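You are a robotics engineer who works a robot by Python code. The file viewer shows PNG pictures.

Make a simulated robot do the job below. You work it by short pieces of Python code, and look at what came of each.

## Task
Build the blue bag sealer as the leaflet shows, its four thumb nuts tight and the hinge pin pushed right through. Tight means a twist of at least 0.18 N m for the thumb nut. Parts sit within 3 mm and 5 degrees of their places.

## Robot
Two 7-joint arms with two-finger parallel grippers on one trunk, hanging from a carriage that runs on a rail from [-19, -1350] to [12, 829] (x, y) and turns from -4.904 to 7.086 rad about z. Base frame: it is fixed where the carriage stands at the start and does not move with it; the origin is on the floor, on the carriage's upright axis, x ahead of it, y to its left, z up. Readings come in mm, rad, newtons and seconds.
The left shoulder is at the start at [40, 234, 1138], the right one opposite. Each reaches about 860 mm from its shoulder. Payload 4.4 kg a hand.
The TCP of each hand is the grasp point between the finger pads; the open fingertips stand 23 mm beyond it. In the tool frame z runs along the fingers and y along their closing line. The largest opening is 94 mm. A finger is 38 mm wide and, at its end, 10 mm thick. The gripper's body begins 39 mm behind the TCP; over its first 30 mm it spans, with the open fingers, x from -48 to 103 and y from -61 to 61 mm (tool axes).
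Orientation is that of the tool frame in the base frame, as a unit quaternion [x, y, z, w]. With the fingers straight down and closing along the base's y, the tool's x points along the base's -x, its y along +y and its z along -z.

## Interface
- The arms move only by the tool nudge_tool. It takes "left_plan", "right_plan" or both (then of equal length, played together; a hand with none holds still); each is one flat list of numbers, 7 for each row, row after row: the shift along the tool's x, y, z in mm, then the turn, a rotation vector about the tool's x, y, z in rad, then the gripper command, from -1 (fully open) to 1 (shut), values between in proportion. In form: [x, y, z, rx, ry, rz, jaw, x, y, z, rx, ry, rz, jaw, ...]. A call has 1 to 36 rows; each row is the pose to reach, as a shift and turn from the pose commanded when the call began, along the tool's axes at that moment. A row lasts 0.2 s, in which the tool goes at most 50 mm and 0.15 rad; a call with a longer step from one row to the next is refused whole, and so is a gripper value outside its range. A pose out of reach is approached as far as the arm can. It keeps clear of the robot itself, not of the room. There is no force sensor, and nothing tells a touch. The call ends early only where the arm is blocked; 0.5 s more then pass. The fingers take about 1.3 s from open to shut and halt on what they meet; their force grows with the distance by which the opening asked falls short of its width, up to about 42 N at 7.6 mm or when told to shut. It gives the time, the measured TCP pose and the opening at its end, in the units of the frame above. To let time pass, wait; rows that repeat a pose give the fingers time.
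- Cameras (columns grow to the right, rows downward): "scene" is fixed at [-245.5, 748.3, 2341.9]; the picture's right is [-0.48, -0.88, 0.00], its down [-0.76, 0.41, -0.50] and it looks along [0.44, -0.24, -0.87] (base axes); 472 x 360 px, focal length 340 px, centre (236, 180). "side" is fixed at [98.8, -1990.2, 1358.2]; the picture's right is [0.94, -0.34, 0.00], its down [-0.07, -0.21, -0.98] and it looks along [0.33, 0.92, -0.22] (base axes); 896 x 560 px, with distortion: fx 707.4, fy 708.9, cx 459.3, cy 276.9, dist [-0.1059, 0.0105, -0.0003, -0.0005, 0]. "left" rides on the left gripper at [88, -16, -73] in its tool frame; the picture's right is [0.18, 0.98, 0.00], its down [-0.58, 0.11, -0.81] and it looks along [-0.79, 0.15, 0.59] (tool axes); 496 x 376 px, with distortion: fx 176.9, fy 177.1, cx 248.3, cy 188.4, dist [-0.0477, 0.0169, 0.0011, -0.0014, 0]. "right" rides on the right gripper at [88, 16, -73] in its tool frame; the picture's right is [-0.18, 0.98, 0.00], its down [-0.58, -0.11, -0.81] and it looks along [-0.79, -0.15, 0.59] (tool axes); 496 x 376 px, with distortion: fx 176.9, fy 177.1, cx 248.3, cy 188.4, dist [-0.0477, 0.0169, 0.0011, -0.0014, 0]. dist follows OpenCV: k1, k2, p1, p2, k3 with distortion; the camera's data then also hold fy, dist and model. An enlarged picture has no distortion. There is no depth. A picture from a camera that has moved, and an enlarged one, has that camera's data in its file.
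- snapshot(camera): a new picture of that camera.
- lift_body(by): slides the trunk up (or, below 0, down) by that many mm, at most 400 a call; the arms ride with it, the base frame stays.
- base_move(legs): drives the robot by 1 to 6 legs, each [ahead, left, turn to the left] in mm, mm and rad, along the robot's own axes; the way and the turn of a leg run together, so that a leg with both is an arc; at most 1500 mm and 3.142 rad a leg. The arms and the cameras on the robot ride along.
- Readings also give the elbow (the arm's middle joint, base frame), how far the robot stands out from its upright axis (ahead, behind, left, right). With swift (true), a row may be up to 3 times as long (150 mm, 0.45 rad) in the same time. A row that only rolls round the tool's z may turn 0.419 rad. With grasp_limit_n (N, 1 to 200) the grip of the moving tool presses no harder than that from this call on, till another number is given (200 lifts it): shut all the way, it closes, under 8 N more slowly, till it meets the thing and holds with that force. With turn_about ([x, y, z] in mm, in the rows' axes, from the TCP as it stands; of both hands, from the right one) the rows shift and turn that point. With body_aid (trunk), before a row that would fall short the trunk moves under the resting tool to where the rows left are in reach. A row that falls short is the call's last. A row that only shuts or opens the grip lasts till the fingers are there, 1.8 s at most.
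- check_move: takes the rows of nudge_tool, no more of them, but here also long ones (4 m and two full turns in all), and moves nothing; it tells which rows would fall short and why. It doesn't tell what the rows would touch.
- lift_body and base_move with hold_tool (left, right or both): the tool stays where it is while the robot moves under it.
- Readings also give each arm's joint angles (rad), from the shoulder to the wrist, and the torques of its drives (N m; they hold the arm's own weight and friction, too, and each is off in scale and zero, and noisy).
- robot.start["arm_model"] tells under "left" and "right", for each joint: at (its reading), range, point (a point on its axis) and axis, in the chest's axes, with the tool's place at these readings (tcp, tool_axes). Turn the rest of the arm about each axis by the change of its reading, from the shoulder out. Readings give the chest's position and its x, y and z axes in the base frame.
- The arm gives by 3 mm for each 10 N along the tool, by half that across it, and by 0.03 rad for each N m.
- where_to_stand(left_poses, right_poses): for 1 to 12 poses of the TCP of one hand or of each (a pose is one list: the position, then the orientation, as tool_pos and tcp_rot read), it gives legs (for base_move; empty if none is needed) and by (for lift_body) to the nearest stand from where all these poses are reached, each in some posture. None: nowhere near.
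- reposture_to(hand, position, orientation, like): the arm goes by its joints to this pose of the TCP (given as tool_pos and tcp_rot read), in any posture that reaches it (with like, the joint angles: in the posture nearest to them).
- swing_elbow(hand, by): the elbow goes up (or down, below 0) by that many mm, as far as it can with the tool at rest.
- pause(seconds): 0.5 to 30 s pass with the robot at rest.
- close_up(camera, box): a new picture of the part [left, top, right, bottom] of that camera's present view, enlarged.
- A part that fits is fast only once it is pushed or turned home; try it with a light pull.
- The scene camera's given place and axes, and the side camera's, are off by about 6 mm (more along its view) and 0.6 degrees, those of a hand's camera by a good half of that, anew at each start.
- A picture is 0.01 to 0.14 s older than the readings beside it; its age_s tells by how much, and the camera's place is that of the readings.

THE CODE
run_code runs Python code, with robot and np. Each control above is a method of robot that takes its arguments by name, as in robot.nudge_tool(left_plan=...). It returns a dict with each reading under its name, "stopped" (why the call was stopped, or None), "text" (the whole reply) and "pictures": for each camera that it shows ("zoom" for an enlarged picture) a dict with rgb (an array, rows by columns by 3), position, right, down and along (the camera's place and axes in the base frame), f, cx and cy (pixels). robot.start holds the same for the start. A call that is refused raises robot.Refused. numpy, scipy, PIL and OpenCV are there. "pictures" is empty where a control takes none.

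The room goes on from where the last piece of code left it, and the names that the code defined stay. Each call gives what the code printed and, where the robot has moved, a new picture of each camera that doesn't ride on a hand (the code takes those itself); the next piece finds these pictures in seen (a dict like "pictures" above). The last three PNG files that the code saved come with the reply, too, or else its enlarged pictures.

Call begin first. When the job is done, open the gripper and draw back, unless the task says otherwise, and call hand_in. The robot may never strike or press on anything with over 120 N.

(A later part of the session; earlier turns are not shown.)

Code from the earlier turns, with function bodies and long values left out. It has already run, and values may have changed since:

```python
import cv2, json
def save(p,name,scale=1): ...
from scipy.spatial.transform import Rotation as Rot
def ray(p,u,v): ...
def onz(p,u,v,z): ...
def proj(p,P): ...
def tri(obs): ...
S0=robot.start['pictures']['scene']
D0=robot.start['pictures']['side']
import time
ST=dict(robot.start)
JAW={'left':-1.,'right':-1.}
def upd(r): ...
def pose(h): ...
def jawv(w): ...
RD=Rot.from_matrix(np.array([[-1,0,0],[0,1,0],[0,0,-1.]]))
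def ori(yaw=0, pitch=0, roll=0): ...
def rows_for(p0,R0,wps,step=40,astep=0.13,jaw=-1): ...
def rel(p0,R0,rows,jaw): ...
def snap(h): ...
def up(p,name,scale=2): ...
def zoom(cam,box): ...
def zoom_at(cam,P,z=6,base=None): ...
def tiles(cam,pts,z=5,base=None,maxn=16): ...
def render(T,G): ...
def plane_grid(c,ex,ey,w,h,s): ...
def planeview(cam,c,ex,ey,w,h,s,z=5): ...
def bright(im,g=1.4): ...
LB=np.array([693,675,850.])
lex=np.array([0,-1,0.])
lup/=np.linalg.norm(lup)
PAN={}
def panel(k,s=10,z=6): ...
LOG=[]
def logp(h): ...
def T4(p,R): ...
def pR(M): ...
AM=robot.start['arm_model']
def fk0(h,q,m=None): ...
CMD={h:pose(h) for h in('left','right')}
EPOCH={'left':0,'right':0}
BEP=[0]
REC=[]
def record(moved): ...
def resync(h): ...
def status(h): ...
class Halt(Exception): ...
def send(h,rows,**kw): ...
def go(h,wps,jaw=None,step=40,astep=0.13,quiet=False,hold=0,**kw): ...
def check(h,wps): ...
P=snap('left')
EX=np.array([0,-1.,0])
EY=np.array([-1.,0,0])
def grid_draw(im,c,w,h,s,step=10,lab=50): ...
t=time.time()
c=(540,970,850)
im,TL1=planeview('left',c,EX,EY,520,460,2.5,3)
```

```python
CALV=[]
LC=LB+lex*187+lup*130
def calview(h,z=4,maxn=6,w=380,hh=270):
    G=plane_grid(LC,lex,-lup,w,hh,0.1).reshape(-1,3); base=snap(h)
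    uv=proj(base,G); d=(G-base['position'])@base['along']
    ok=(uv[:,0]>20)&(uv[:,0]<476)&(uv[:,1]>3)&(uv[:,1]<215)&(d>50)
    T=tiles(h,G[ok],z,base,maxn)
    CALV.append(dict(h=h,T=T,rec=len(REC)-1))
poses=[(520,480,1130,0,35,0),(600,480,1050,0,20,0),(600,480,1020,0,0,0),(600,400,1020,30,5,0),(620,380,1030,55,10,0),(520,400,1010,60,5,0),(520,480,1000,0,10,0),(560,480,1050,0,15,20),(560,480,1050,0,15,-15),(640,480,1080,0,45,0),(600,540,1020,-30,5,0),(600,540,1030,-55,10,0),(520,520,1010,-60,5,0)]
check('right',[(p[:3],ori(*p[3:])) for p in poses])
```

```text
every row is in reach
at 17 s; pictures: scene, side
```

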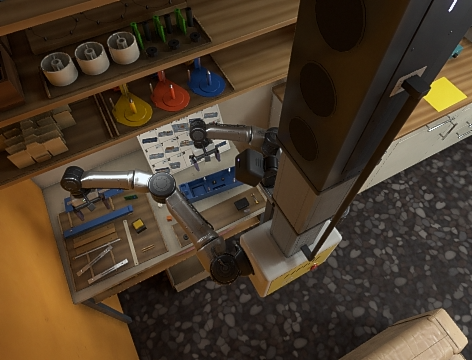

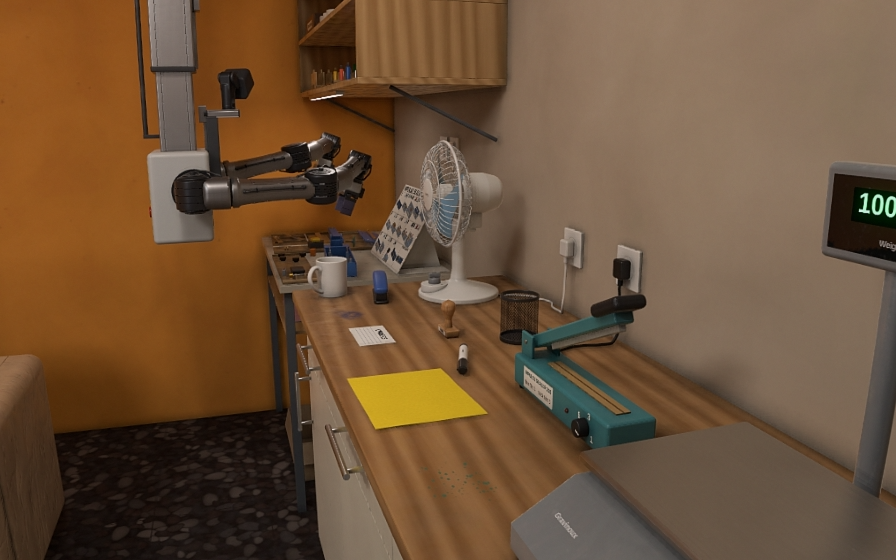

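```python
t=time.time()
for i,p in enumerate(poses[:7]):
    go('right',[(p[:3],ori(*p[3:]))],hold=2); calview('right',z=5 if i==0 else 4,maxn=12 if i==0 else 6)
print(time.time()-t)
```

```text
right t=19 [ 518.8  478.3 1129.9] d [-1.2 -1.7 -0.1] ypr [ 0.   35.17  0.  ] w 93.8 q [ 1.87  0.13 -1.57  1.73  1.26 -1.58  1.59] elb [ 407  152 1253] -279.0
right t=21 [ 600.9  478.3 1051.4] d [ 0.9 -1.7  1.4] ypr [ 0.14 20.28 -0.14] w 93.8 q [ 1.7   0.07 -1.58  1.33  1.35 -1.5   1.28] elb [ 421  176 1192] -279.0
right t=22 [ 599.9  478.7 1023.1] d [-0.1 -1.3  3.1] ypr [-0.    0.23  0.34] w 93.8 q [ 1.64 -0.01 -1.54  1.06  1.62 -1.62  1.08] elb [ 419  207 1166] -279.0
right t=24 [ 599.   401.7 1023.1] d [-1.   1.7  3.1] ypr [30.18  5.4   0.21] w 93.8 q [ 1.62  0.23 -1.51  1.35  1.55 -1.57  0.59] elb [ 418  115 1158] -275.0
right t=25 [ 620.5  381.4 1032. ] d [0.5 1.4 2. ] ypr [55.07  9.64  0.14] w 93.8 q [ 1.61  0.29 -1.48  1.32  1.57 -1.51  0.08] elb [ 415   95 1158] -275.0
right t=26 [ 520.8  399.  1009.4] d [ 0.8 -1.  -0.6] ypr [59.65  5.03  0.02] w 93.8 q [ 1.61  0.33 -1.52  1.67  1.59 -1.55  0.3 ] elb [ 410   78 1151] -275.0
right t=29 [ 520.8  480.1 1001.2] d [0.8 0.1 1.2] ypr [-0.13  9.98  0.13] w 93.8 q [ 1.63  0.11 -1.56  1.55  1.46 -1.56  1.45] elb [ 421  162 1150] -271.0
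41.1848201751709
at 29 s; pictures: scene, side, 168_zoom.png, 171_zoom.png, 172_zoom.png
```

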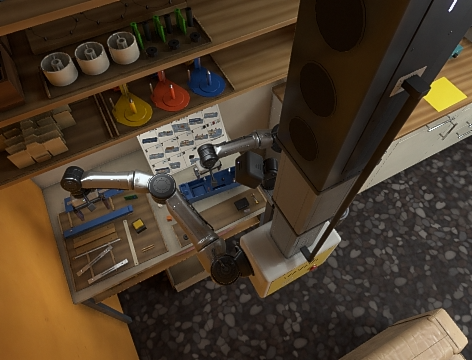

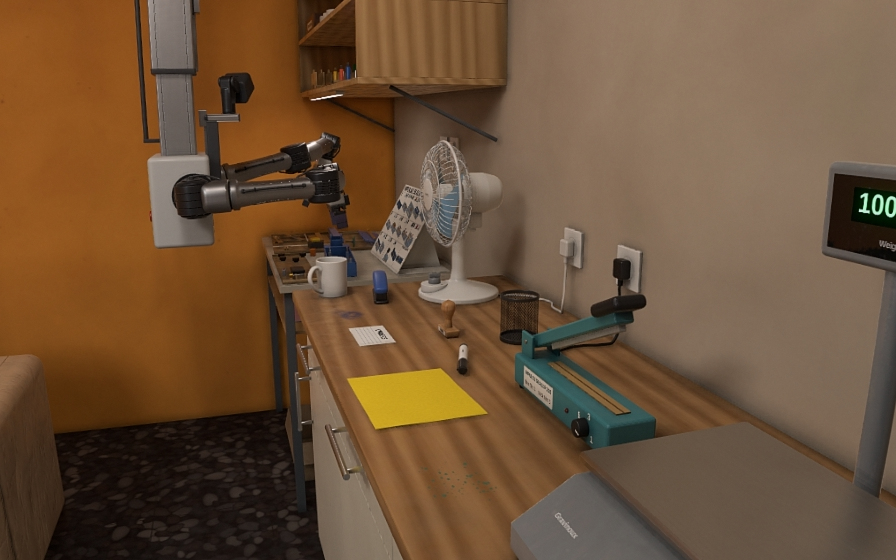

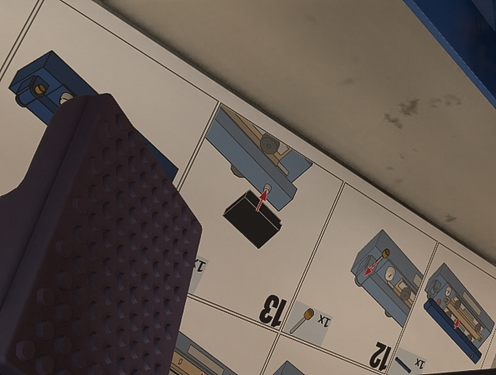

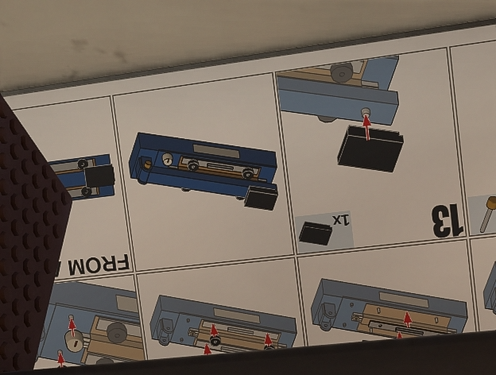

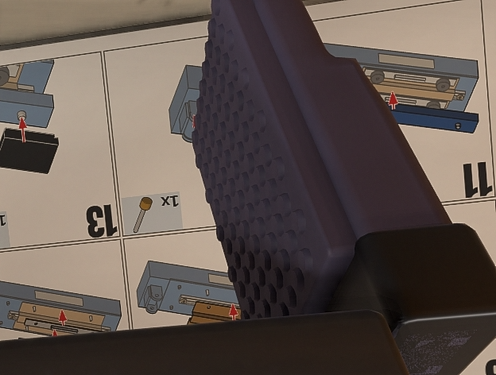

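```python
t=time.time()
for i,p in enumerate(poses[7:]):
    go('right',[(p[:3],ori(*p[3:]))],hold=2); calview('right',z=4,maxn=6)
print(time.time()-t)
GL=plane_grid(LC,lex,-lup,430,330,3)
ims=[render(v['T'],GL) for v in CALV]
save(np.vstack([np.hstack([cv2.resize(ims[(i*4+j)%len(ims)],None,fx=.3,fy=.3,interpolation=cv2.INTER_AREA) for j in range(4)]) for i in range(4)]),'a.png')
```

```text
right t=30 [ 562.2  480.  1051. ] d [2.2 0.  1. ] ypr [ 0.02 15.06 20.1 ] w 93.8 q [ 1.59  0.22 -1.41  1.55  1.42 -1.34  1.3 ] elb [ 420  120 1141] -266.0
right t=31 [ 560.6  480.7 1052.1] d [0.6 0.7 2.1] ypr [ -0.13  15.08 -14.82] w 93.8 q [ 1.76 -0.03 -1.62  1.3   1.45 -1.76  1.34] elb [ 410  213 1198] -266.0
right t=33 [ 638.2  480.9 1081.2] d [-1.8  0.9  1.2] ypr [ 0.21 45.03 -0.21] w 93.8 q [ 1.78  0.07 -1.67  1.41  1.02 -1.36  1.42] elb [ 414  173 1203] -266.0
right t=35 [ 599.6  539.8 1021.8] d [-0.4 -0.2  1.8] ypr [-30.05   4.98   0.03] w 93.8 q [ 1.63 -0.21 -1.48  0.85  1.48 -1.67  1.59] elb [ 404  277 1152] -266.0
right t=36 [ 600.   540.  1031.9] d [0.  0.  1.9] ypr [-54.88  10.21   0.  ] w 93.8 q [ 1.65 -0.26 -1.51  0.8   1.44 -1.73  2.  ] elb [ 401  296 1165] -266.0
right t=37 [ 519.   520.9 1011.4] d [-1.   0.9  1.4] ypr [-60.07   5.17   0.21] w 93.8 q [ 1.59 -0.06 -1.47  1.31  1.5  -1.74  2.42] elb [ 420  224 1141] -271.0
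34.80092525482178
at 37 s; pictures: scene, side, a.png
```

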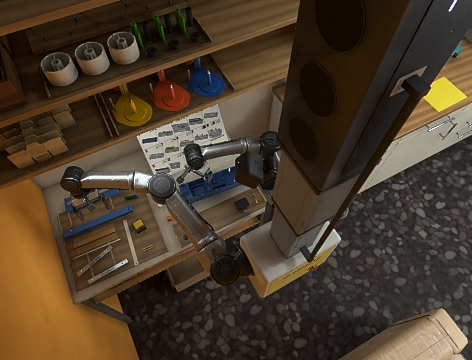

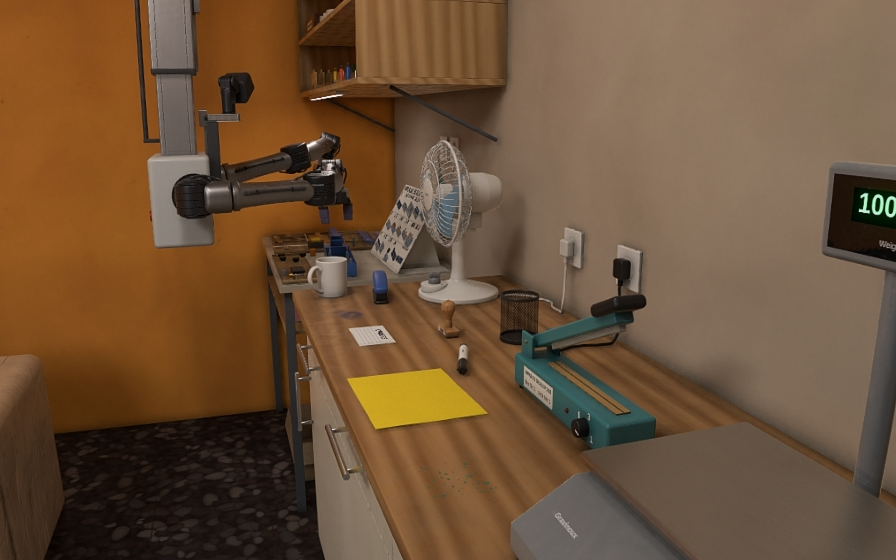

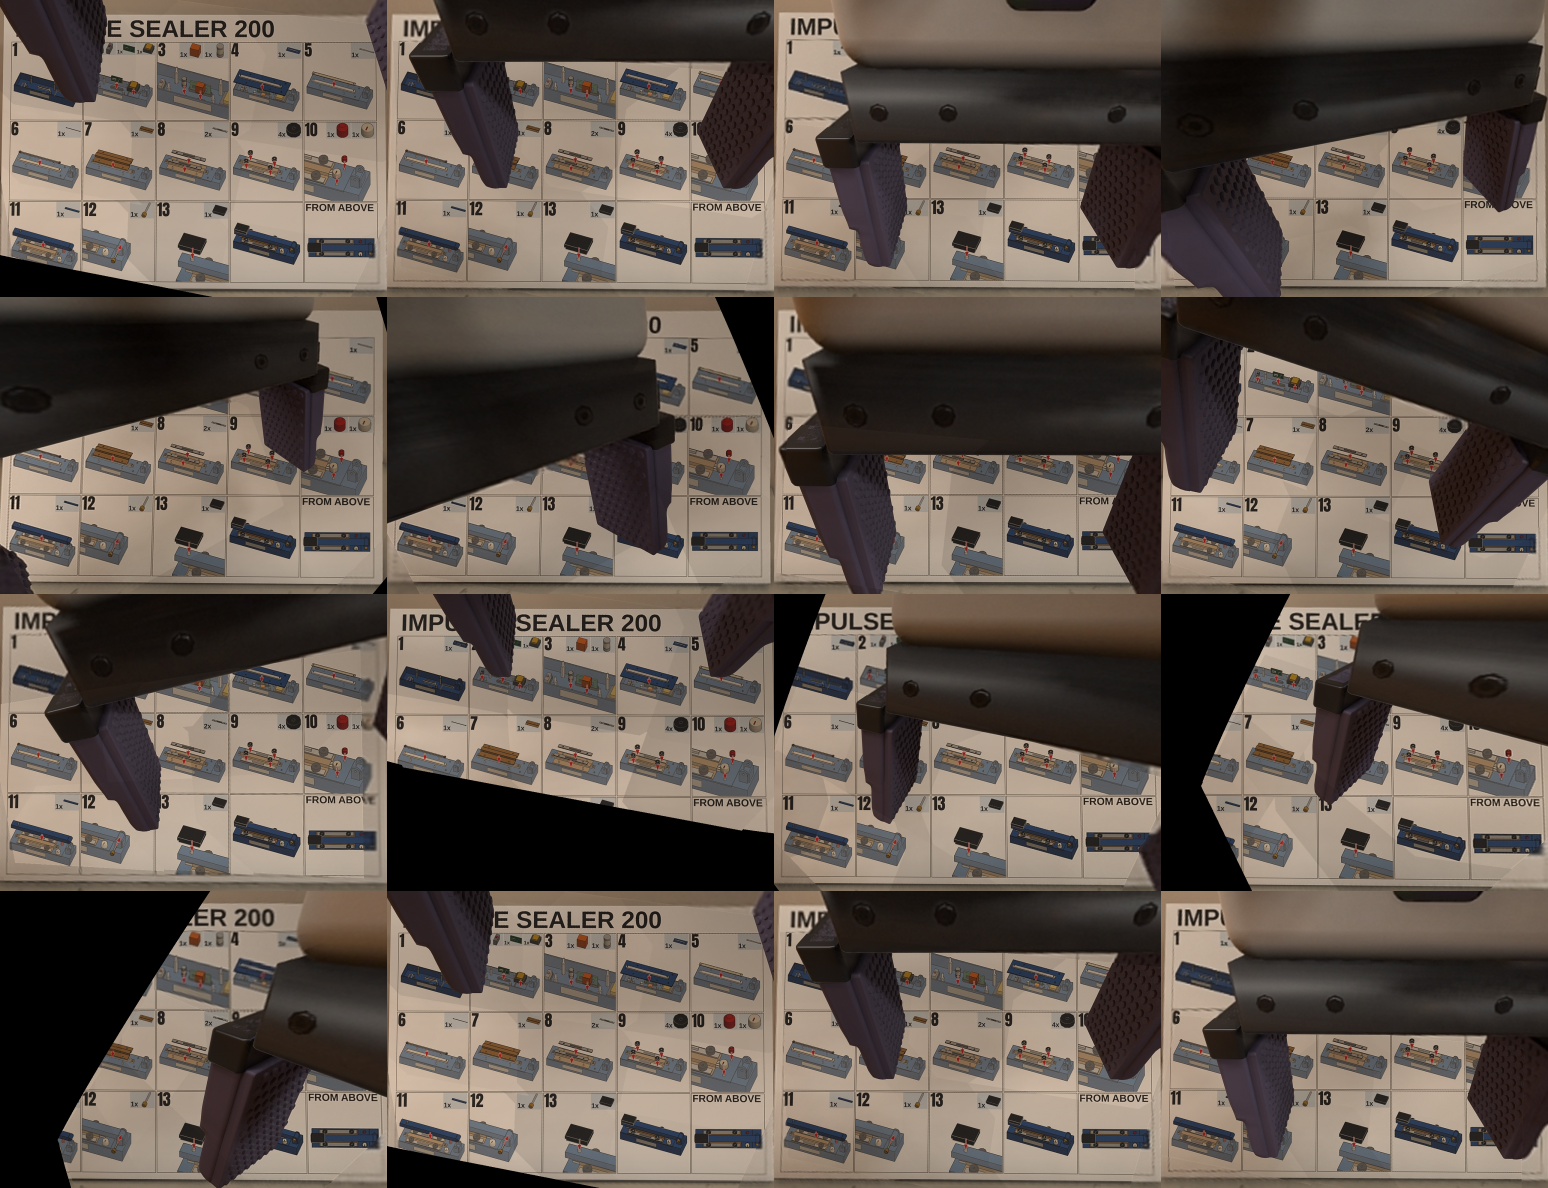

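```python
go('right',[((480,400,1080),ori(0,0)),((420,180,1100),ori(0,0))])
posesL=[(520,560,1130,0,35,0),(600,540,1050,0,20,0),(600,540,1020,0,0,0),(600,560,1020,-30,5,0),(620,600,1030,-55,10,0),(520,560,1010,-60,5,0),(520,520,1000,0,10,0),(560,520,1050,0,15,15),(560,520,1050,0,15,-20),(640,540,1080,0,45,0),(600,480,1020,30,5,0),(580,460,1030,55,10,0),(520,460,1010,60,5,0)]
check('left',[((520,750,1130),ori(0,10))]+[(p[:3],ori(*p[3:])) for p in posesL])
save(np.zeros((8,8,3),np.uint8),'a.png')
```

```text
right t=41 [ 421.3  177.3 1099.1] d [ 1.3 -2.7 -0.9] ypr [-0.    0.23  0.23] w 93.8 q [ 1.71  0.93 -1.34  2.13  1.83 -1.81  1.25] elb [ 294 -111 1177] -271.0
left hand would fall short: row 2, 3, 4, 5, 6, 7, 8, 9, 10, 11, 12, 13, 14 (row 2: the arm would meet the robot's body; short by 177.0 mm and 0.401 rad; another posture of the arm reaches the last pose; with body_aid the robot looks for a place from which the rows are in reach)
at 41 s; pictures: scene, side, a.png
```

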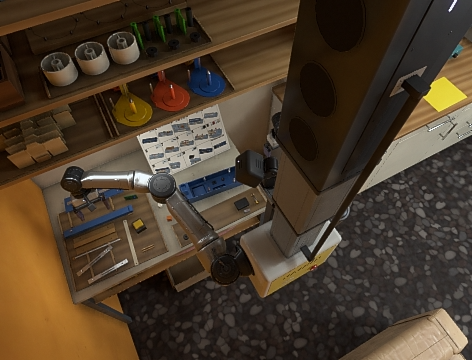

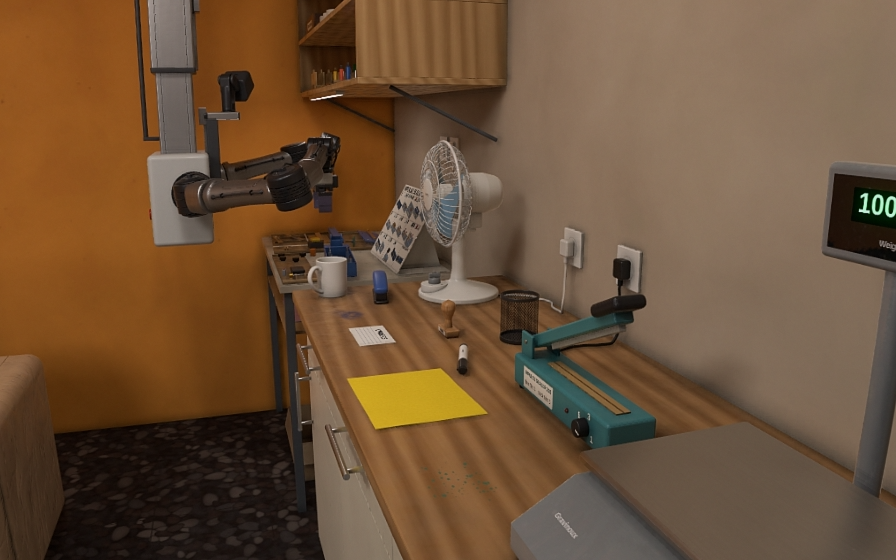

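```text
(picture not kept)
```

```python
from scipy.optimize import least_squares
def chestT():
    C=np.eye(4); C[:3,:3]=np.array(ST['chest axes']).T; C[:3,3]=ST['chest position']; return C
def fkpts(h,q):
    m=AM[h]; M=np.eye(4); P=[]
    for i in range(7):
        a=np.array(m['axis'][i]); a=a/np.linalg.norm(a); c=np.array(m['point'][i]); P.append((M@np.r_[c,1])[:3])
        Rm=Rot.from_rotvec(a*(q[i]-m['at'][i])).as_matrix(); E=np.eye(4); E[:3,:3]=Rm; E[:3,3]=c-Rm@c; M=M@E
    return np.array(P)
def ik(h,p,R,q0,C=None,w=0.02):
    C=chestT() if C is None else C; rg=np.array(AM[h]['range'])
    def f(q):
        M=C@fk0(h,q); return np.r_[(M[:3,3]-p)/100,(R.inv()*Rot.from_matrix(M[:3,:3])).as_rotvec(),w*(q-q0)]
    s=least_squares(f,np.clip(q0,rg[:,0]+.03,rg[:,1]-.03),bounds=(rg[:,0]+.02,rg[:,1]-.02)); return s.x,np.linalg.norm(s.fun[:6])
q=[1.7,0.5,-1.43,1.6,1.5,-1.6,1.0]
print(fk0('right',q)); print(fk0('left',q)); print(fkpts('left',q))
qq,e=ik('left',np.array([500,800,1130.]),ori(),np.array([1.75,0.6,-1.5,1.6,1.6,-1.7,1.0])); print(qq,e,fkpts('left',qq)[3]+ST['chest position'])
```

```text
[[  -0.96   -0.1     0.24  586.12]
 [  -0.09    0.99    0.07 -103.04]
 [  -0.25    0.04   -0.97  -40.28]
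 [   0.      0.      0.      1.  ]]
[[ -0.96   0.1    0.24 586.12]
 [  0.09   0.99  -0.06 103.2 ]
 [ -0.25  -0.04  -0.97 -40.32]
 [  0.     0.     0.     1.  ]]
[[ 40.   161.4    0.  ]
 [ 40.   234.3    0.  ]
 [137.78 288.27  12.75]
 [380.   386.78  48.63]
 [452.09 309.06  72.92]
 [546.66 113.76 116.44]
 [560.06 110.17  63.22]]
[ 1.81  1.1  -1.45  1.7   1.73 -1.89  0.63] 0.00017460814814610663 [ 235.98  955.39 1185.82]
at 41 s; pictures: none, as the robot has not moved
```

```python
q0=np.array(ST['left_joint angles'])
for pt in [(420,900,1150),(380,850,1120)]:
    qa,e=ik('left',np.array(pt,float),ori(),q0); qb,e2=ik('left',np.array(pt,float),ori(),np.array([1.75,1.0,-1.5,1.6,1.6,-1.7,0.7]))
    print(qa,e,qb,e2)
    C=chestT()
    for s in np.linspace(0,1,9):
        q=qa+(qb-qa)*s; P=fkpts('left',q)+C[:3,3]; print(P[3],P[5],(C@fk0('left',q))[:3,3])
```

```text
[ 1.93 -0.24  1.48  1.77  1.19  1.67  1.57] 0.0004229196905390529 [ 1.94  1.37 -1.49  1.77  1.74 -1.99  0.44] 0.0002829529950934195
[ 391.01  575.48 1268.6 ] [ 422.48  898.03 1312.05] [ 420.01  900.01 1150.01]
[ 391.1   647.88 1280.88] [ 319.14  940.13 1408.68] [ 305.38 1049.84 1288.57]
[ 379.35  715.99 1286.66] [ 229.75  926.39 1487.33] [ 154.54 1071.21 1469.76]
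[ 358.32  778.61 1285.53] [ 181.8   875.39 1543.19] [  68.97  953.17 1633.22]
[ 329.78  835.53 1277.24] [ 187.42  815.81 1570.94] [ 119.45  778.5  1713.86]
[ 294.34  886.8  1261.69] [ 240.18  776.76 1564.8 ] [ 279.4   664.73 1673.19]
[ 251.67  931.9  1239.06] [ 317.59  777.93 1519.88] [ 439.76  675.22 1522.51]
[ 201.04  969.35 1209.91] [ 388.38  822.96 1434.39] [ 494.54  780.46 1322.24]
[ 142.12  996.55 1175.45] [ 422.38  897.99 1312.03] [ 420.01  900.   1149.99]
[ 2.13 -0.38  1.73  2.03  1.08  1.41  1.57] 0.001343249908831583 [ 1.85  1.44 -1.42  2.03  1.8  -1.93  0.63] 0.0001159378146575874
[ 352.35  525.12 1320.8 ] [ 382.26  848.42 1282.04] [ 380.02  850.06 1120.01]
[ 366.18  608.5  1328.23] [ 271.16  920.19 1355.46] [ 258.78 1017.4  1225.25]
[ 364.84  688.61 1325.14] [ 162.68  926.83 1421.58] [  77.49 1058.89 1374.91]
[ 350.79  762.46 1313.  ] [  94.99  880.38 1479.06] [ -44.85  948.   1532.13]
[ 326.03  828.84 1293.08] [  90.86  811.03 1519.56] [ -12.47  762.19 1635.92]
[ 291.31  887.35 1266.45] [ 149.06  755.06 1529.47] [ 160.5   628.53 1628.87]
[ 246.12  937.31 1234.31] [ 244.26  740.53 1495.44] [ 354.54  624.63 1499.29]
[ 189.37  976.9  1198.41] [ 335.77  776.28 1411.09] [ 440.8   726.92 1300.47]
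[ 120.65 1002.94 1161.35] [ 382.19  848.18 1282.04] [ 380.01  850.   1120.  ]
at 41 s; pictures: none, as the robot has not moved
```

```python
go('left',[((420,1000,1080),ori()),((250,1000,1060),ori())])
pt=np.array([280,850,1060.])
qb,e2=ik('left',pt,ori(),np.array([1.75,1.3,-1.5,2.0,1.6,-1.7,0.7])); print(qb,e2)
try:
    r=upd(robot.reposture_to(hand='left',position=list(pt),orientation=list(ori().as_quat()),like=[float(x) for x in qb])); print(r['text']); resync('left'); record('left')
except robot.Refused as e: print('refused',e)
```

```text
left t=43 [ 249.3  998.2 1059.8] d [-0.7 -1.8 -0.2] ypr [-0.11  0.   -0.11] w 93.9 q [1.93 0.1  1.54 2.03 1.25 1.41 1.03] elb [ 387  708 1263] -271.0
[ 1.79  1.73 -1.45  2.35  1.79 -1.84  0.64] 0.0001168297056318718
refused it found no way there; nothing moved
at 43 s; pictures: scene, side
```

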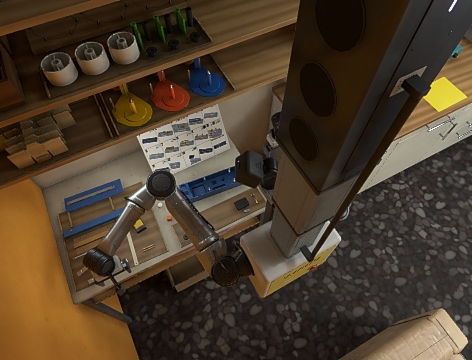

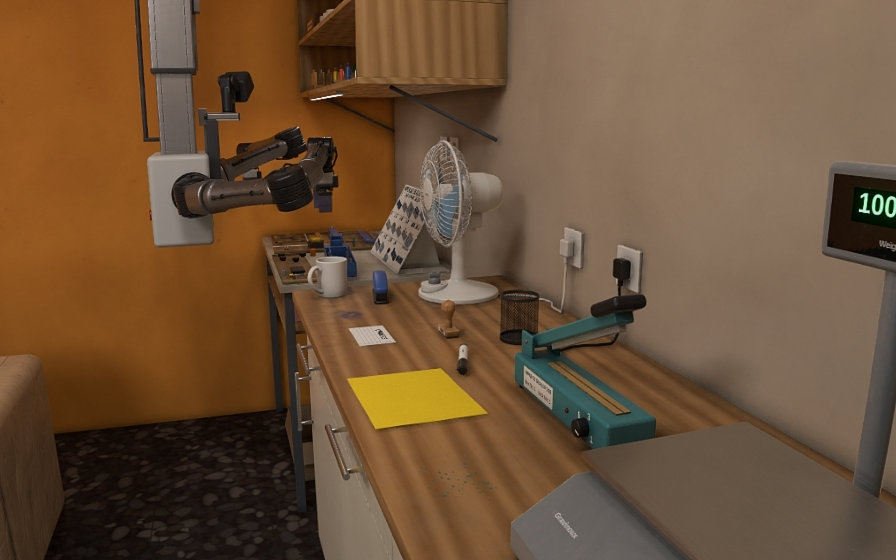

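```python
qa=np.array(ST['left_joint angles']); qb,e2=ik('left',np.array([330,850,1060.]),ori(),np.array([1.75,1.3,-1.5,2.0,1.6,-1.7,0.7])); print(qb)
C=chestT()
def qpath(s): 
    q=qa+(qb-qa)*s; q[0]-=0.55*np.sin(np.pi*s); q[3]+=0.15*np.sin(np.pi*s); return q
for s in np.linspace(0,1,11):
    q=qpath(s); P=fkpts('left',q)+C[:3,3]; M=C@fk0('left',q); print(q,P[3].round(),P[5].round(),M[:3,3].round(),(M@[100,-16,-73,1])[:3].round())
```

```text
[ 1.77  1.61 -1.48  2.22  1.75 -1.81  0.63]
[1.93 0.1  1.54 2.03 1.25 1.41 1.03] [ 390.  704. 1263.] [ 251.  997. 1221.] [ 248.  998. 1059.] [ 148.  983. 1132.]
[1.74 0.25 1.24 2.09 1.3  1.09 0.99] [ 393.  757. 1204.] [ 179.  997. 1264.] [ 106. 1066. 1135.] [  50.  990. 1216.]
[1.58 0.4  0.94 2.15 1.35 0.77 0.95] [ 379.  805. 1153.] [ 146.  961. 1322.] [  14. 1050. 1283.] [  12.  934. 1331.]
[1.44 0.55 0.64 2.21 1.4  0.44 0.91] [ 354.  848. 1117.] [ 155.  902. 1371.] [  15.  955. 1438.] [  48.  836. 1421.]
[1.34 0.7  0.34 2.25 1.45 0.12 0.87] [ 323.  886. 1099.] [ 191.  839. 1394.] [ 100.  818. 1528.] [ 132.  729. 1447.]
[ 1.3   0.85  0.03  2.27  1.5  -0.2   0.83] [ 289.  919. 1098.] [ 235.  784. 1391.] [ 223.  691. 1522.] [ 223.  651. 1403.]
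[ 1.31  1.   -0.27  2.29  1.55 -0.52  0.79] [ 253.  947. 1109.] [ 277.  749. 1368.] [ 336.  617. 1436.] [ 290.  625. 1321.]
[ 1.38  1.15 -0.57  2.29  1.6  -0.84  0.75] [ 213.  972. 1126.] [ 310.  740. 1336.] [ 410.  617. 1317.] [ 320.  650. 1237.]
[ 1.48  1.3  -0.87  2.27  1.65 -1.17  0.71] [ 167.  991. 1142.] [ 331.  757. 1301.] [ 431.  678. 1204.] [ 314.  709. 1177.]
[ 1.62  1.46 -1.17  2.25  1.7  -1.49  0.67] [ 115. 1005. 1148.] [ 339.  797. 1265.] [ 401.  768. 1119.] [ 279.  776. 1145.]
[ 1.77  1.61 -1.48  2.22  1.75 -1.81  0.63] [  61. 1011. 1139.] [ 332.  848. 1222.] [ 330.  850. 1060.] [ 230.  834. 1133.]
at 43 s; pictures: none, as the robot has not moved
```

```python
def qpath(s): 
    q=qa+(qb-qa)*s; q[0]-=0.7*np.sin(np.pi*s); q[3]+=0.2*np.sin(np.pi*s); return q
for s in np.linspace(0.1,1,10):
    q=qpath(s); M=chestT()@fk0('left',q); p,R=pR(M)
    try:
        r=upd(robot.reposture_to(hand='left',position=[float(x) for x in p],orientation=[float(x) for x in R.as_quat()],like=[float(x) for x in q])); resync('left'); record('left'); status('left')
        if r.get('stopped') or np.abs(np.array(ST['left_joint angles'])-q).max()>0.4: print('deviates',q); break
    except robot.Refused as e: print('refused',s,e); break
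```

```text
left t=44 [ 101.8 1061.7 1129.9] d [0. 0. 0.] ypr [ 20.98 -20.08  33.66] w 93.9 q [1.69 0.25 1.24 2.11 1.31 1.09 0.99] elb [ 397  763 1187] -271.0
left t=46 [  19.5 1039.7 1282.2] d [0. 0. 0.] ypr [ 51.96 -28.3   77.95] w 93.9 q [1.82 0.2  1.1  2.19 0.9  0.38 1.29] elb [ 387  740 1238] -271.0
deviates [1.49 0.4  0.94 2.18 1.35 0.77 0.95]
at 46 s; pictures: scene, side
```

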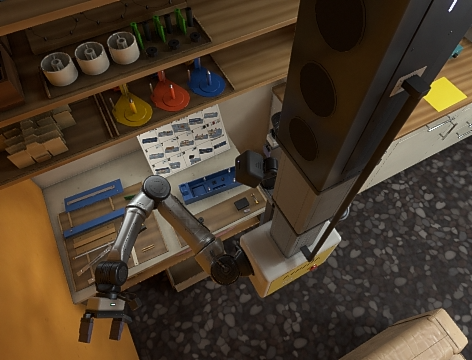

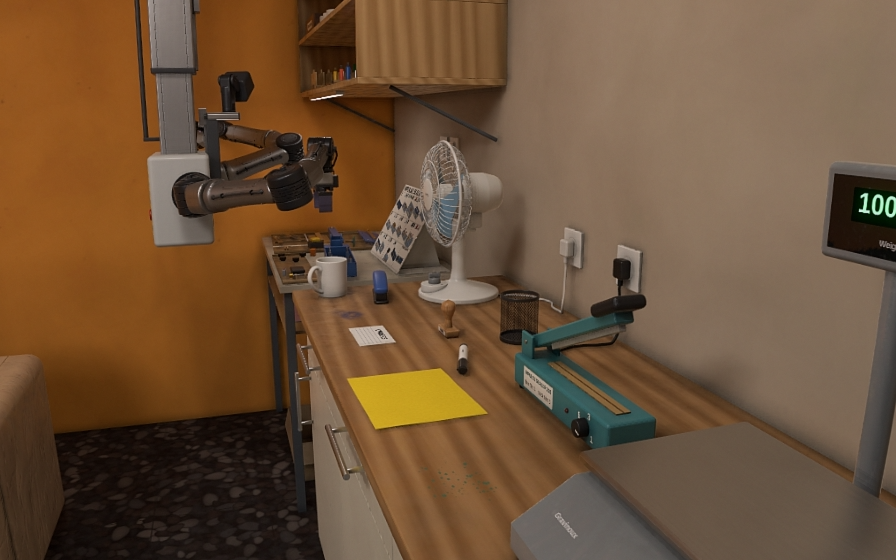

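```python
for s in np.linspace(0.3,1,8):
    q=qpath(s); M=chestT()@fk0('left',q); p,R=pR(M)
    try:
        r=upd(robot.reposture_to(hand='left',position=[float(x) for x in p],orientation=[float(x) for x in R.as_quat()],like=[float(x) for x in q])); resync('left'); record('left'); status('left')
        if r.get('stopped') or np.abs(np.array(ST['left_joint angles'])-q)[:4].max()>0.6: print('deviates',q); break
    except robot.Refused as e: print('refused',s,e); break
```

```text
left t=51 [  42.1  941.2 1434.9] d [0. 0. 0.] ypr [ 79.8  -16.39 121.28] w 93.9 q [ 2.78 -0.2   1.72  2.25 -1.78  1.5  -2.85] elb [ 177  592 1480] -271.0
deviates [1.32 0.55 0.64 2.25 1.4  0.44 0.91]
at 51 s; pictures: scene, side
```

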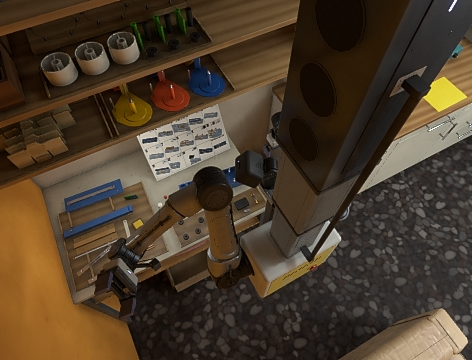

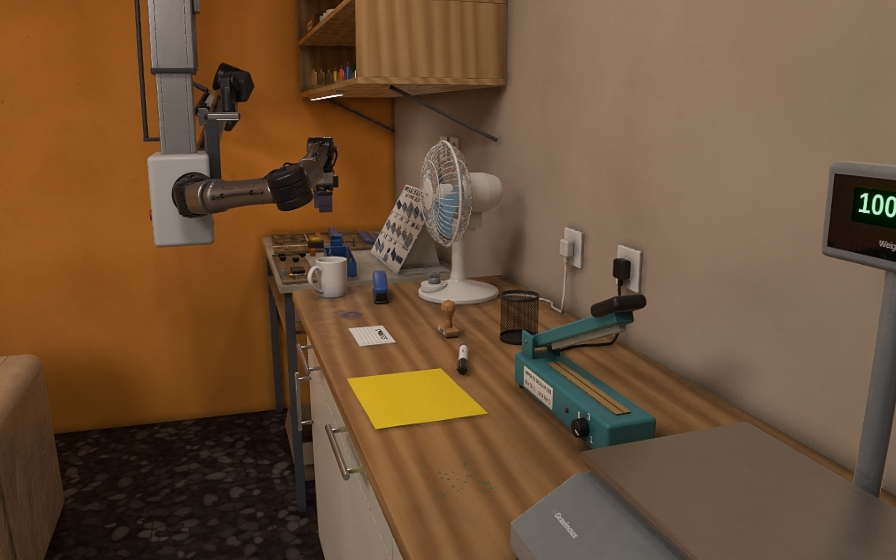

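```python
for z in (600,800,1000): print([onz(S0,u,v,z).round() for u,v in [(440,310),(345,358),(465,338)]])
print(tri([(S0,440,310),(D0,32,357)]))
C=chestT(); q=np.array(ST['left_joint angles']); print(fkpts('left',q)+C[:3,3])
for tgt in [(330,850,1060),(420,800,1100),(420,700,1100)]:
    check('left',[(tgt,ori())])
```

```text
[array([-472., -253.,  600.]), array([-417.,  278.,  600.]), array([-618., -264.,  600.])]
[array([-446., -138.,  800.]), array([-397.,  332.,  800.]), array([-576., -147.,  800.])]
[array([-420.,  -23., 1000.]), array([-378.,  386., 1000.]), array([-533.,  -31., 1000.])]
(array([-404.9 , -125.03,  801.09]), [41.33, 41.33])
[[  45.5   563.1  1134.3 ]
 [  45.5   636.   1134.3 ]
 [  84.22  613.64 1237.44]
 [ 181.13  591.61 1481.95]
 [ 188.28  697.44 1457.91]
 [ 176.85  892.39 1353.78]
 [ 132.04  908.81 1381.12]]
left hand would fall short: row 1 (row 1: joint 1, 7 at its end (1 is at the shoulder); short by 384.0 mm and 1.78 rad; another posture of the arm reaches the last pose; with body_aid the robot looks for a place from which the rows are in reach)
left hand would fall short: row 1 (row 1: joint 1, 7 at its end (1 is at the shoulder); short by 449.0 mm and 1.902 rad; another posture of the arm reaches the last pose; with body_aid the robot looks for a place from which the rows are in reach)
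left hand would fall short: row 1 (row 1: joint 1, 7 at its end (1 is at the shoulder); short by 484.0 mm and 1.92 rad; another posture of the arm reaches the last pose; with body_aid the robot looks for a place from which the rows are in reach)
at 51 s; pictures: scene, side
```

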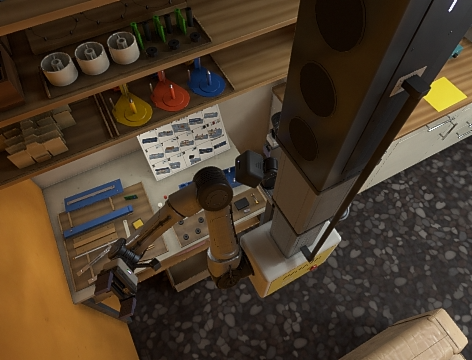

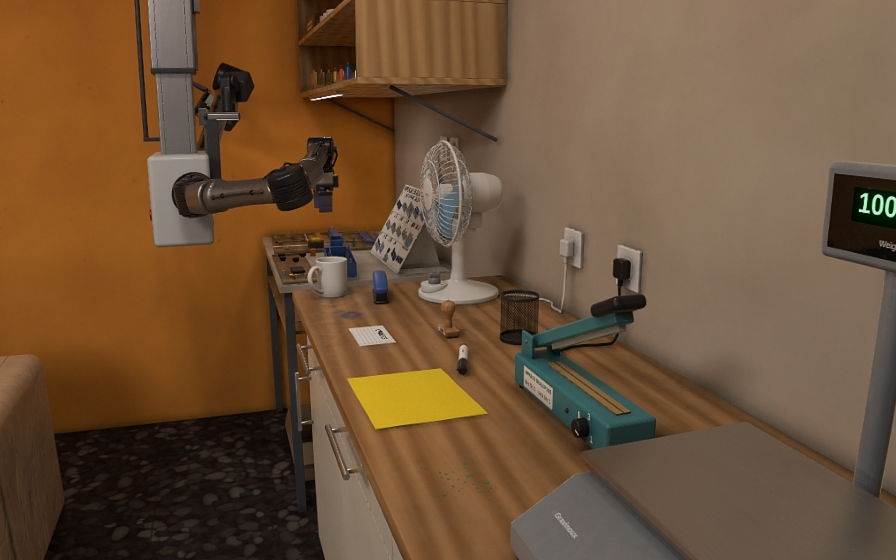

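```python
def basemove(legs,**kw):
    r=upd(robot.base_move(legs=legs,**kw)); resync('left'); resync('right'); BEP[0]+=1; record('base'); print('base',ST['robot x, y, heading']); return r
basemove([[0,0,0.45]])
C=chestT()
done=False
for relp in [(420,300,-50),(400,200,-30),(450,350,0)]:
    pt=(C@np.r_[relp,1])[:3]; R=ori(25.8)
    qb,e2=ik('left',pt,R,np.array([1.75,0.9,-1.5,1.9,1.6,-1.7,0.9])); print(pt,qb,e2)
    try:
        r=upd(robot.reposture_to(hand='left',position=[float(x) for x in pt],orientation=[float(x) for x in R.as_quat()],like=[float(x) for x in qb])); resync('left'); record('left'); status('left'); break
    except robot.Refused as e: print('refused',e)
```

```text
base [3.5, 403.8, 0.454]
[ 250.55  856.37 1084.36] [ 1.78  1.11 -1.47  2.11  1.8  -1.76  1.02] 8.004655378088256e-05
left t=62 [ 251.3  857.  1083.8] d [0. 0. 0.] ypr [26.01  0.14  0.09] w 93.9 q [ 1.72  1.11 -1.41  2.11  1.78 -1.79  1.03] elb [ -33 1004 1167] -271.0
at 62 s; pictures: scene, side
```

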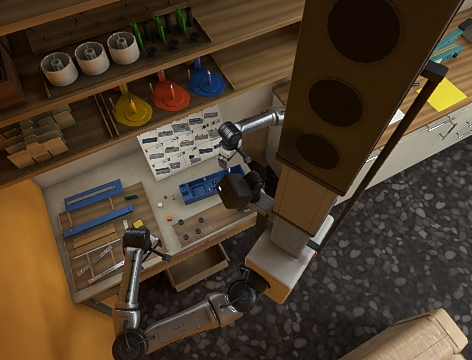

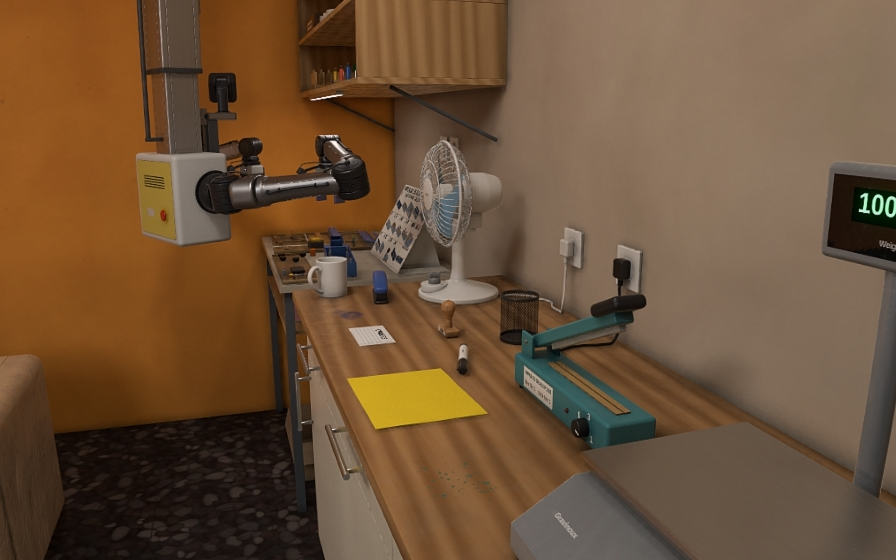

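```python
basemove([[0,0,-0.45],[2,160,0],[0,0,-0.45]])
status('left'); status('right')
posesL=[(520,500,1130,0,35,0),(600,500,1050,0,20,0),(600,480,1020,0,0,0),(600,540,1020,-30,5,0),(620,580,1030,-55,10,0),(520,540,1010,-60,5,0),(520,480,1000,0,10,0),(560,480,1050,0,15,15),(560,480,1050,0,15,-20),(640,480,1080,0,45,0),(600,420,1020,30,5,0),(600,400,1030,50,10,0),(520,420,1010,50,5,0)]
check('left',[(p[:3],ori(*p[3:])) for p in posesL])
```

```text
base [5.3, 562.5, -0.451]
left t=66 [ 516.4  651.7 1083.8] d [0. 0. 0.] ypr [-25.88  -0.03   0.11] w 93.9 q [ 1.72  1.11 -1.41  2.11  1.78 -1.79  1.03] elb [ 456  962 1169] -271.0
right t=66 [ 284.8  179.5 1100.6] d [0. 0. 0.] ypr [-26.02   0.22   0.05] w 93.8 q [ 1.72  0.92 -1.35  2.13  1.83 -1.8   1.26] elb [  44  -26 1175] -271.0
every row is in reach
at 66 s; pictures: scene, side
```

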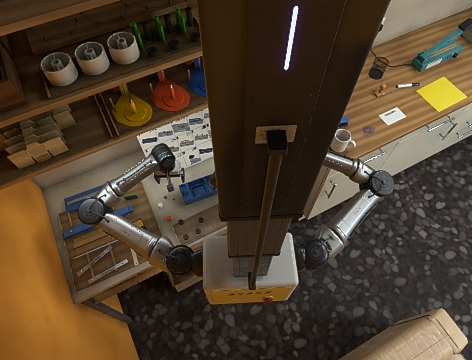

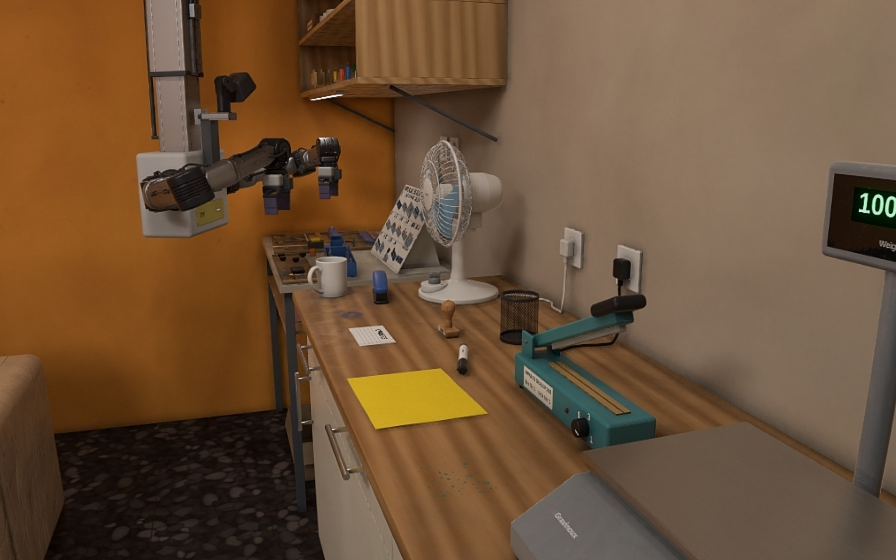

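```python
t=time.time()
for i,p in enumerate(posesL):
    go('left',[(p[:3],ori(*p[3:]))],hold=2); calview('left',z=4,maxn=6)
print(time.time()-t)
save(np.zeros((8,8,3),np.uint8),'a.png')
```

```text
left t=68 [ 522.1  499.8 1130.2] d [ 2.1 -0.2  0.2] ypr [ 0.   35.17  0.  ] w 93.9 q [ 1.91  0.68 -1.58  2.11  1.31 -1.78  1.81] elb [ 500  819 1241] -271.0
left t=69 [ 600.   499.4 1051. ] d [ 0.  -0.6  1. ] ypr [ 0.12 20.39 -0.02] w 93.9 q [ 1.74  0.71 -1.61  1.82  1.36 -1.6   1.55] elb [ 510  826 1186] -271.0
left t=70 [ 598.5  478.4 1021. ] d [-1.5 -1.6  1. ] ypr [0.34 0.11 0.11] w 93.9 q [ 1.65  0.63 -1.55  1.6   1.63 -1.63  1.42] elb [ 518  796 1159] -271.0
left t=72 [ 601.4  539.3 1020. ] d [ 1.4 -0.7  0. ] ypr [-30.04   5.26  -0.13] w 93.9 q [ 1.65  0.82 -1.55  1.78  1.57 -1.58  0.88] elb [ 506  862 1157] -271.0
left t=74 [ 618.9  579.1 1030.6] d [-1.1 -0.9  0.6] ypr [-54.88   9.96  -0.  ] w 93.9 q [ 1.64  0.94 -1.52  1.8   1.58 -1.5   0.35] elb [ 487  910 1157] -271.0
left t=75 [ 518.5  535.9 1009. ] d [-1.5 -4.1 -1. ] ypr [-59.91   5.23   0.1 ] w 93.9 q [ 1.62  0.85 -1.53  2.04  1.58 -1.55  0.59] elb [ 504  876 1153] -271.0
left t=77 [ 520.8  478.8 1001.4] d [ 0.8 -1.2  1.4] ypr [ 0.24 10.21 -0.14] w 93.9 q [ 1.66  0.66 -1.59  1.96  1.47 -1.6   1.74] elb [ 518  808 1156] -271.0
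left t=78 [ 559.1  476.9 1051.1] d [-0.9 -3.1  1.1] ypr [ 0.34 15.   15.02] w 93.9 q [ 1.83  0.53 -1.71  1.75  1.54 -1.8   1.66] elb [ 514  764 1212] -267.0
left t=80 [ 559.   478.6 1051.9] d [-1.  -1.4  1.9] ypr [  0.24  15.13 -20.13] w 93.9 q [ 1.71  0.81 -1.55  1.97  1.43 -1.31  1.6 ] elb [ 504  857 1168] -267.0
left t=82 [ 640.2  477.9 1080.8] d [ 0.2 -2.1  0.8] ypr [-0.15 44.92  0.06] w 93.9 q [ 1.84  0.65 -1.74  1.84  0.99 -1.56  1.64] elb [ 508  803 1208] -267.0
left t=84 [ 600.4  417.3 1020.6] d [ 0.4 -2.7  0.6] ypr [30.06  5.06 -0.17] w 93.9 q [ 1.66  0.46 -1.55  1.46  1.56 -1.67  1.97] elb [ 522  728 1157] -267.0
left t=85 [ 599.9  398.6 1031.5] d [-0.1 -1.4  1.5] ypr [50.29  9.92 -0.47] w 93.9 q [ 1.69  0.37 -1.57  1.38  1.54 -1.74  2.32] elb [ 513  698 1168] -267.0
left t=86 [ 520.   417.8 1012.1] d [ 0.  -2.2  2.1] ypr [50.22  4.93 -0.29] w 93.9 q [ 1.63  0.47 -1.53  1.71  1.58 -1.7   2.56] elb [ 516  733 1153] -267.0
56.708396673202515
at 86 s; pictures: scene, side, a.png
```

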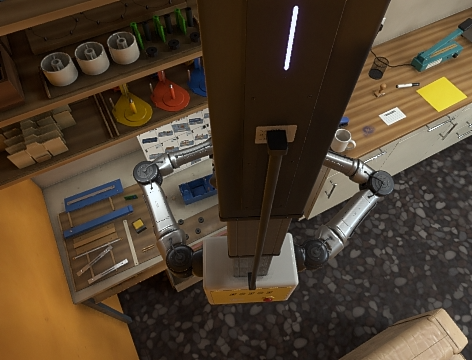

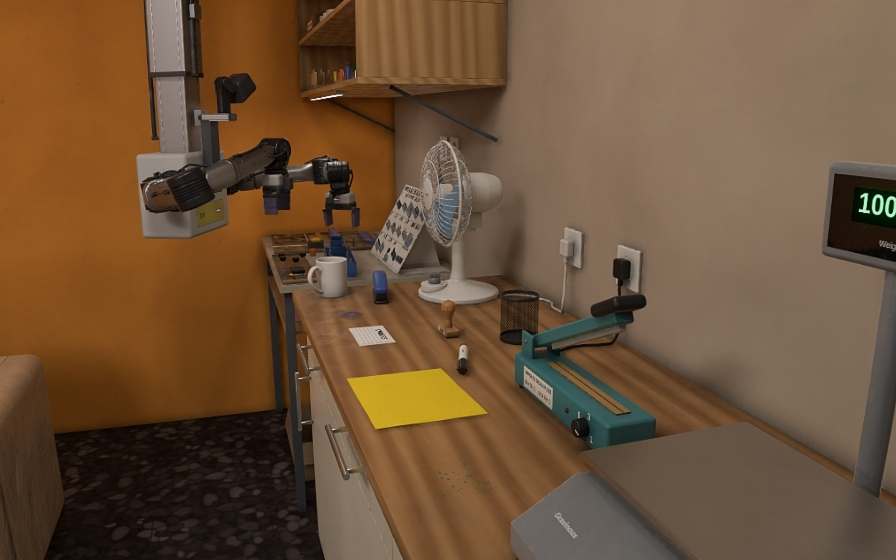

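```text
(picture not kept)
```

```python
SC=3.;LW,LH=430,330
GL=plane_grid(LC,lex,-lup,LW,LH,SC)
def norm_im(im):
    g=cv2.cvtColor(im,cv2.COLOR_RGB2GRAY).astype(np.float32); valid=(im.sum(2)>0)
    g=np.log(g+8); a=cv2.GaussianBlur(g,(0,0),1.2)-cv2.GaussianBlur(g,(0,0),8)
    return np.clip(128+a*140,0,255).astype(np.uint8),cv2.erode(valid.astype(np.uint8),np.ones((31,31)))
REF,RM=norm_im(render(CALV[0]['T'][1:],GL))
RM[:360,:380]=0; RM[:330,1200:]=0; RM[:50]=0; RM[940:]=0
FP=cv2.goodFeaturesToTrack(REF,500,0.03,22,mask=RM,blockSize=9)[:,0]
sift=cv2.SIFT_create(4000); k0,d0=sift.detectAndCompute(REF,RM)
def camT(p):
    M=np.eye(4); M[:3,:3]=Rot.from_matrix(np.c_[p['right'],p['down'],p['along']]).as_matrix(); M[:3,3]=p['position']; return M
def leafmatch(T):
    I,Mk=norm_im(render(T[1:],GL)); k1,d1=sift.detectAndCompute(I,Mk)
    ms=cv2.BFMatcher().knnMatch(d0,d1,k=2); ms=[a for a,b in ms if a.distance<0.85*b.distance and np.hypot(*(np.array(k0[a.queryIdx].pt)-k1[a.trainIdx].pt))<60]
    a=np.float32([k0[m.queryIdx].pt for m in ms]); b=np.float32([k1[m.trainIdx].pt for m in ms])
    H,inl=cv2.findHomography(a,b,cv2.RANSAC,1.5)
    for it in range(2):
        W=cv2.warpPerspective(I,H,REF.shape[::-1],flags=cv2.INTER_LINEAR|cv2.WARP_INVERSE_MAP); WM=cv2.warpPerspective(Mk,H,REF.shape[::-1],flags=cv2.INTER_NEAREST|cv2.WARP_INVERSE_MAP)
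        q,st,err=cv2.calcOpticalFlowPyrLK(REF,W,FP[:,None],FP[:,None].copy(),winSize=(31,31),maxLevel=0,criteria=(3,50,0.001),flags=cv2.OPTFLOW_USE_INITIAL_FLOW); q=q[:,0]
        ok=[]
        for j,(f,g) in enumerate(zip(FP,q)):
            if not st[j] or np.hypot(*(f-g))>2 or not WM[int(f[1]),int(f[0])]: continue
            A=cv2.getRectSubPix(REF,(31,31),tuple(map(float,f))).ravel(); B=cv2.getRectSubPix(W,(31,31),tuple(map(float,g))).ravel()
            if B.std()>3 and np.corrcoef(A,B)[0,1]>0.9: ok.append(j)
        ok=np.array(ok); qq=cv2.perspectiveTransform(q[ok][:,None],H)[:,0]
        H,_=cv2.findHomography(FP[ok],qq,0)
    P=LC+((qq[:,:1]-LW*SC/2)/SC)*lex-((qq[:,1:]-LH*SC/2)/SC)*lup
    p=T[1]; P=P-p['position']; d=np.c_[P@p['right'],P@p['down'],P@p['along']]
    return ok,d/np.linalg.norm(d,axis=1)[:,None]
for v in CALV:
    v['idx'],v['d']=leafmatch(v['T']); print(v['h'],len(v['idx']),np.ptp([t['position'] for t in v['T']],axis=0),end=' | ')
```

```text
right 340 [0. 0. 0.] | right 218 [0. 0. 0.] | right 112 [0. 0. 0.] | right 111 [0. 0. 0.] | right 185 [0. 0. 0.] | right 105 [0. 0. 0.] | right 103 [0. 0. 0.] | right 165 [0. 0. 0.] | right 203 [0. 0. 0.] | right 225 [0. 0. 0.] | right 154 [0. 0. 0.] | right 160 [0. 0. 0.] | right 84 [0. 0. 0.] | left 306 [0. 0. 0.] | left 200 [0. 0. 0.] | left 97 [0. 0. 0.] | left 128 [0. 0. 0.] | left 184 [0. 0. 0.] | left 100 [0. 0. 0.] | left 76 [0. 0. 0.] | left 164 [0. 0. 0.] | left 183 [0. 0. 0.] | left 220 [0. 0. 0.] | left 137 [0. 0. 0.] | left 180 [0. 0. 0.] | left 102 [0. 0. 0.] |
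at 86 s; pictures: none, as the robot has not moved
```

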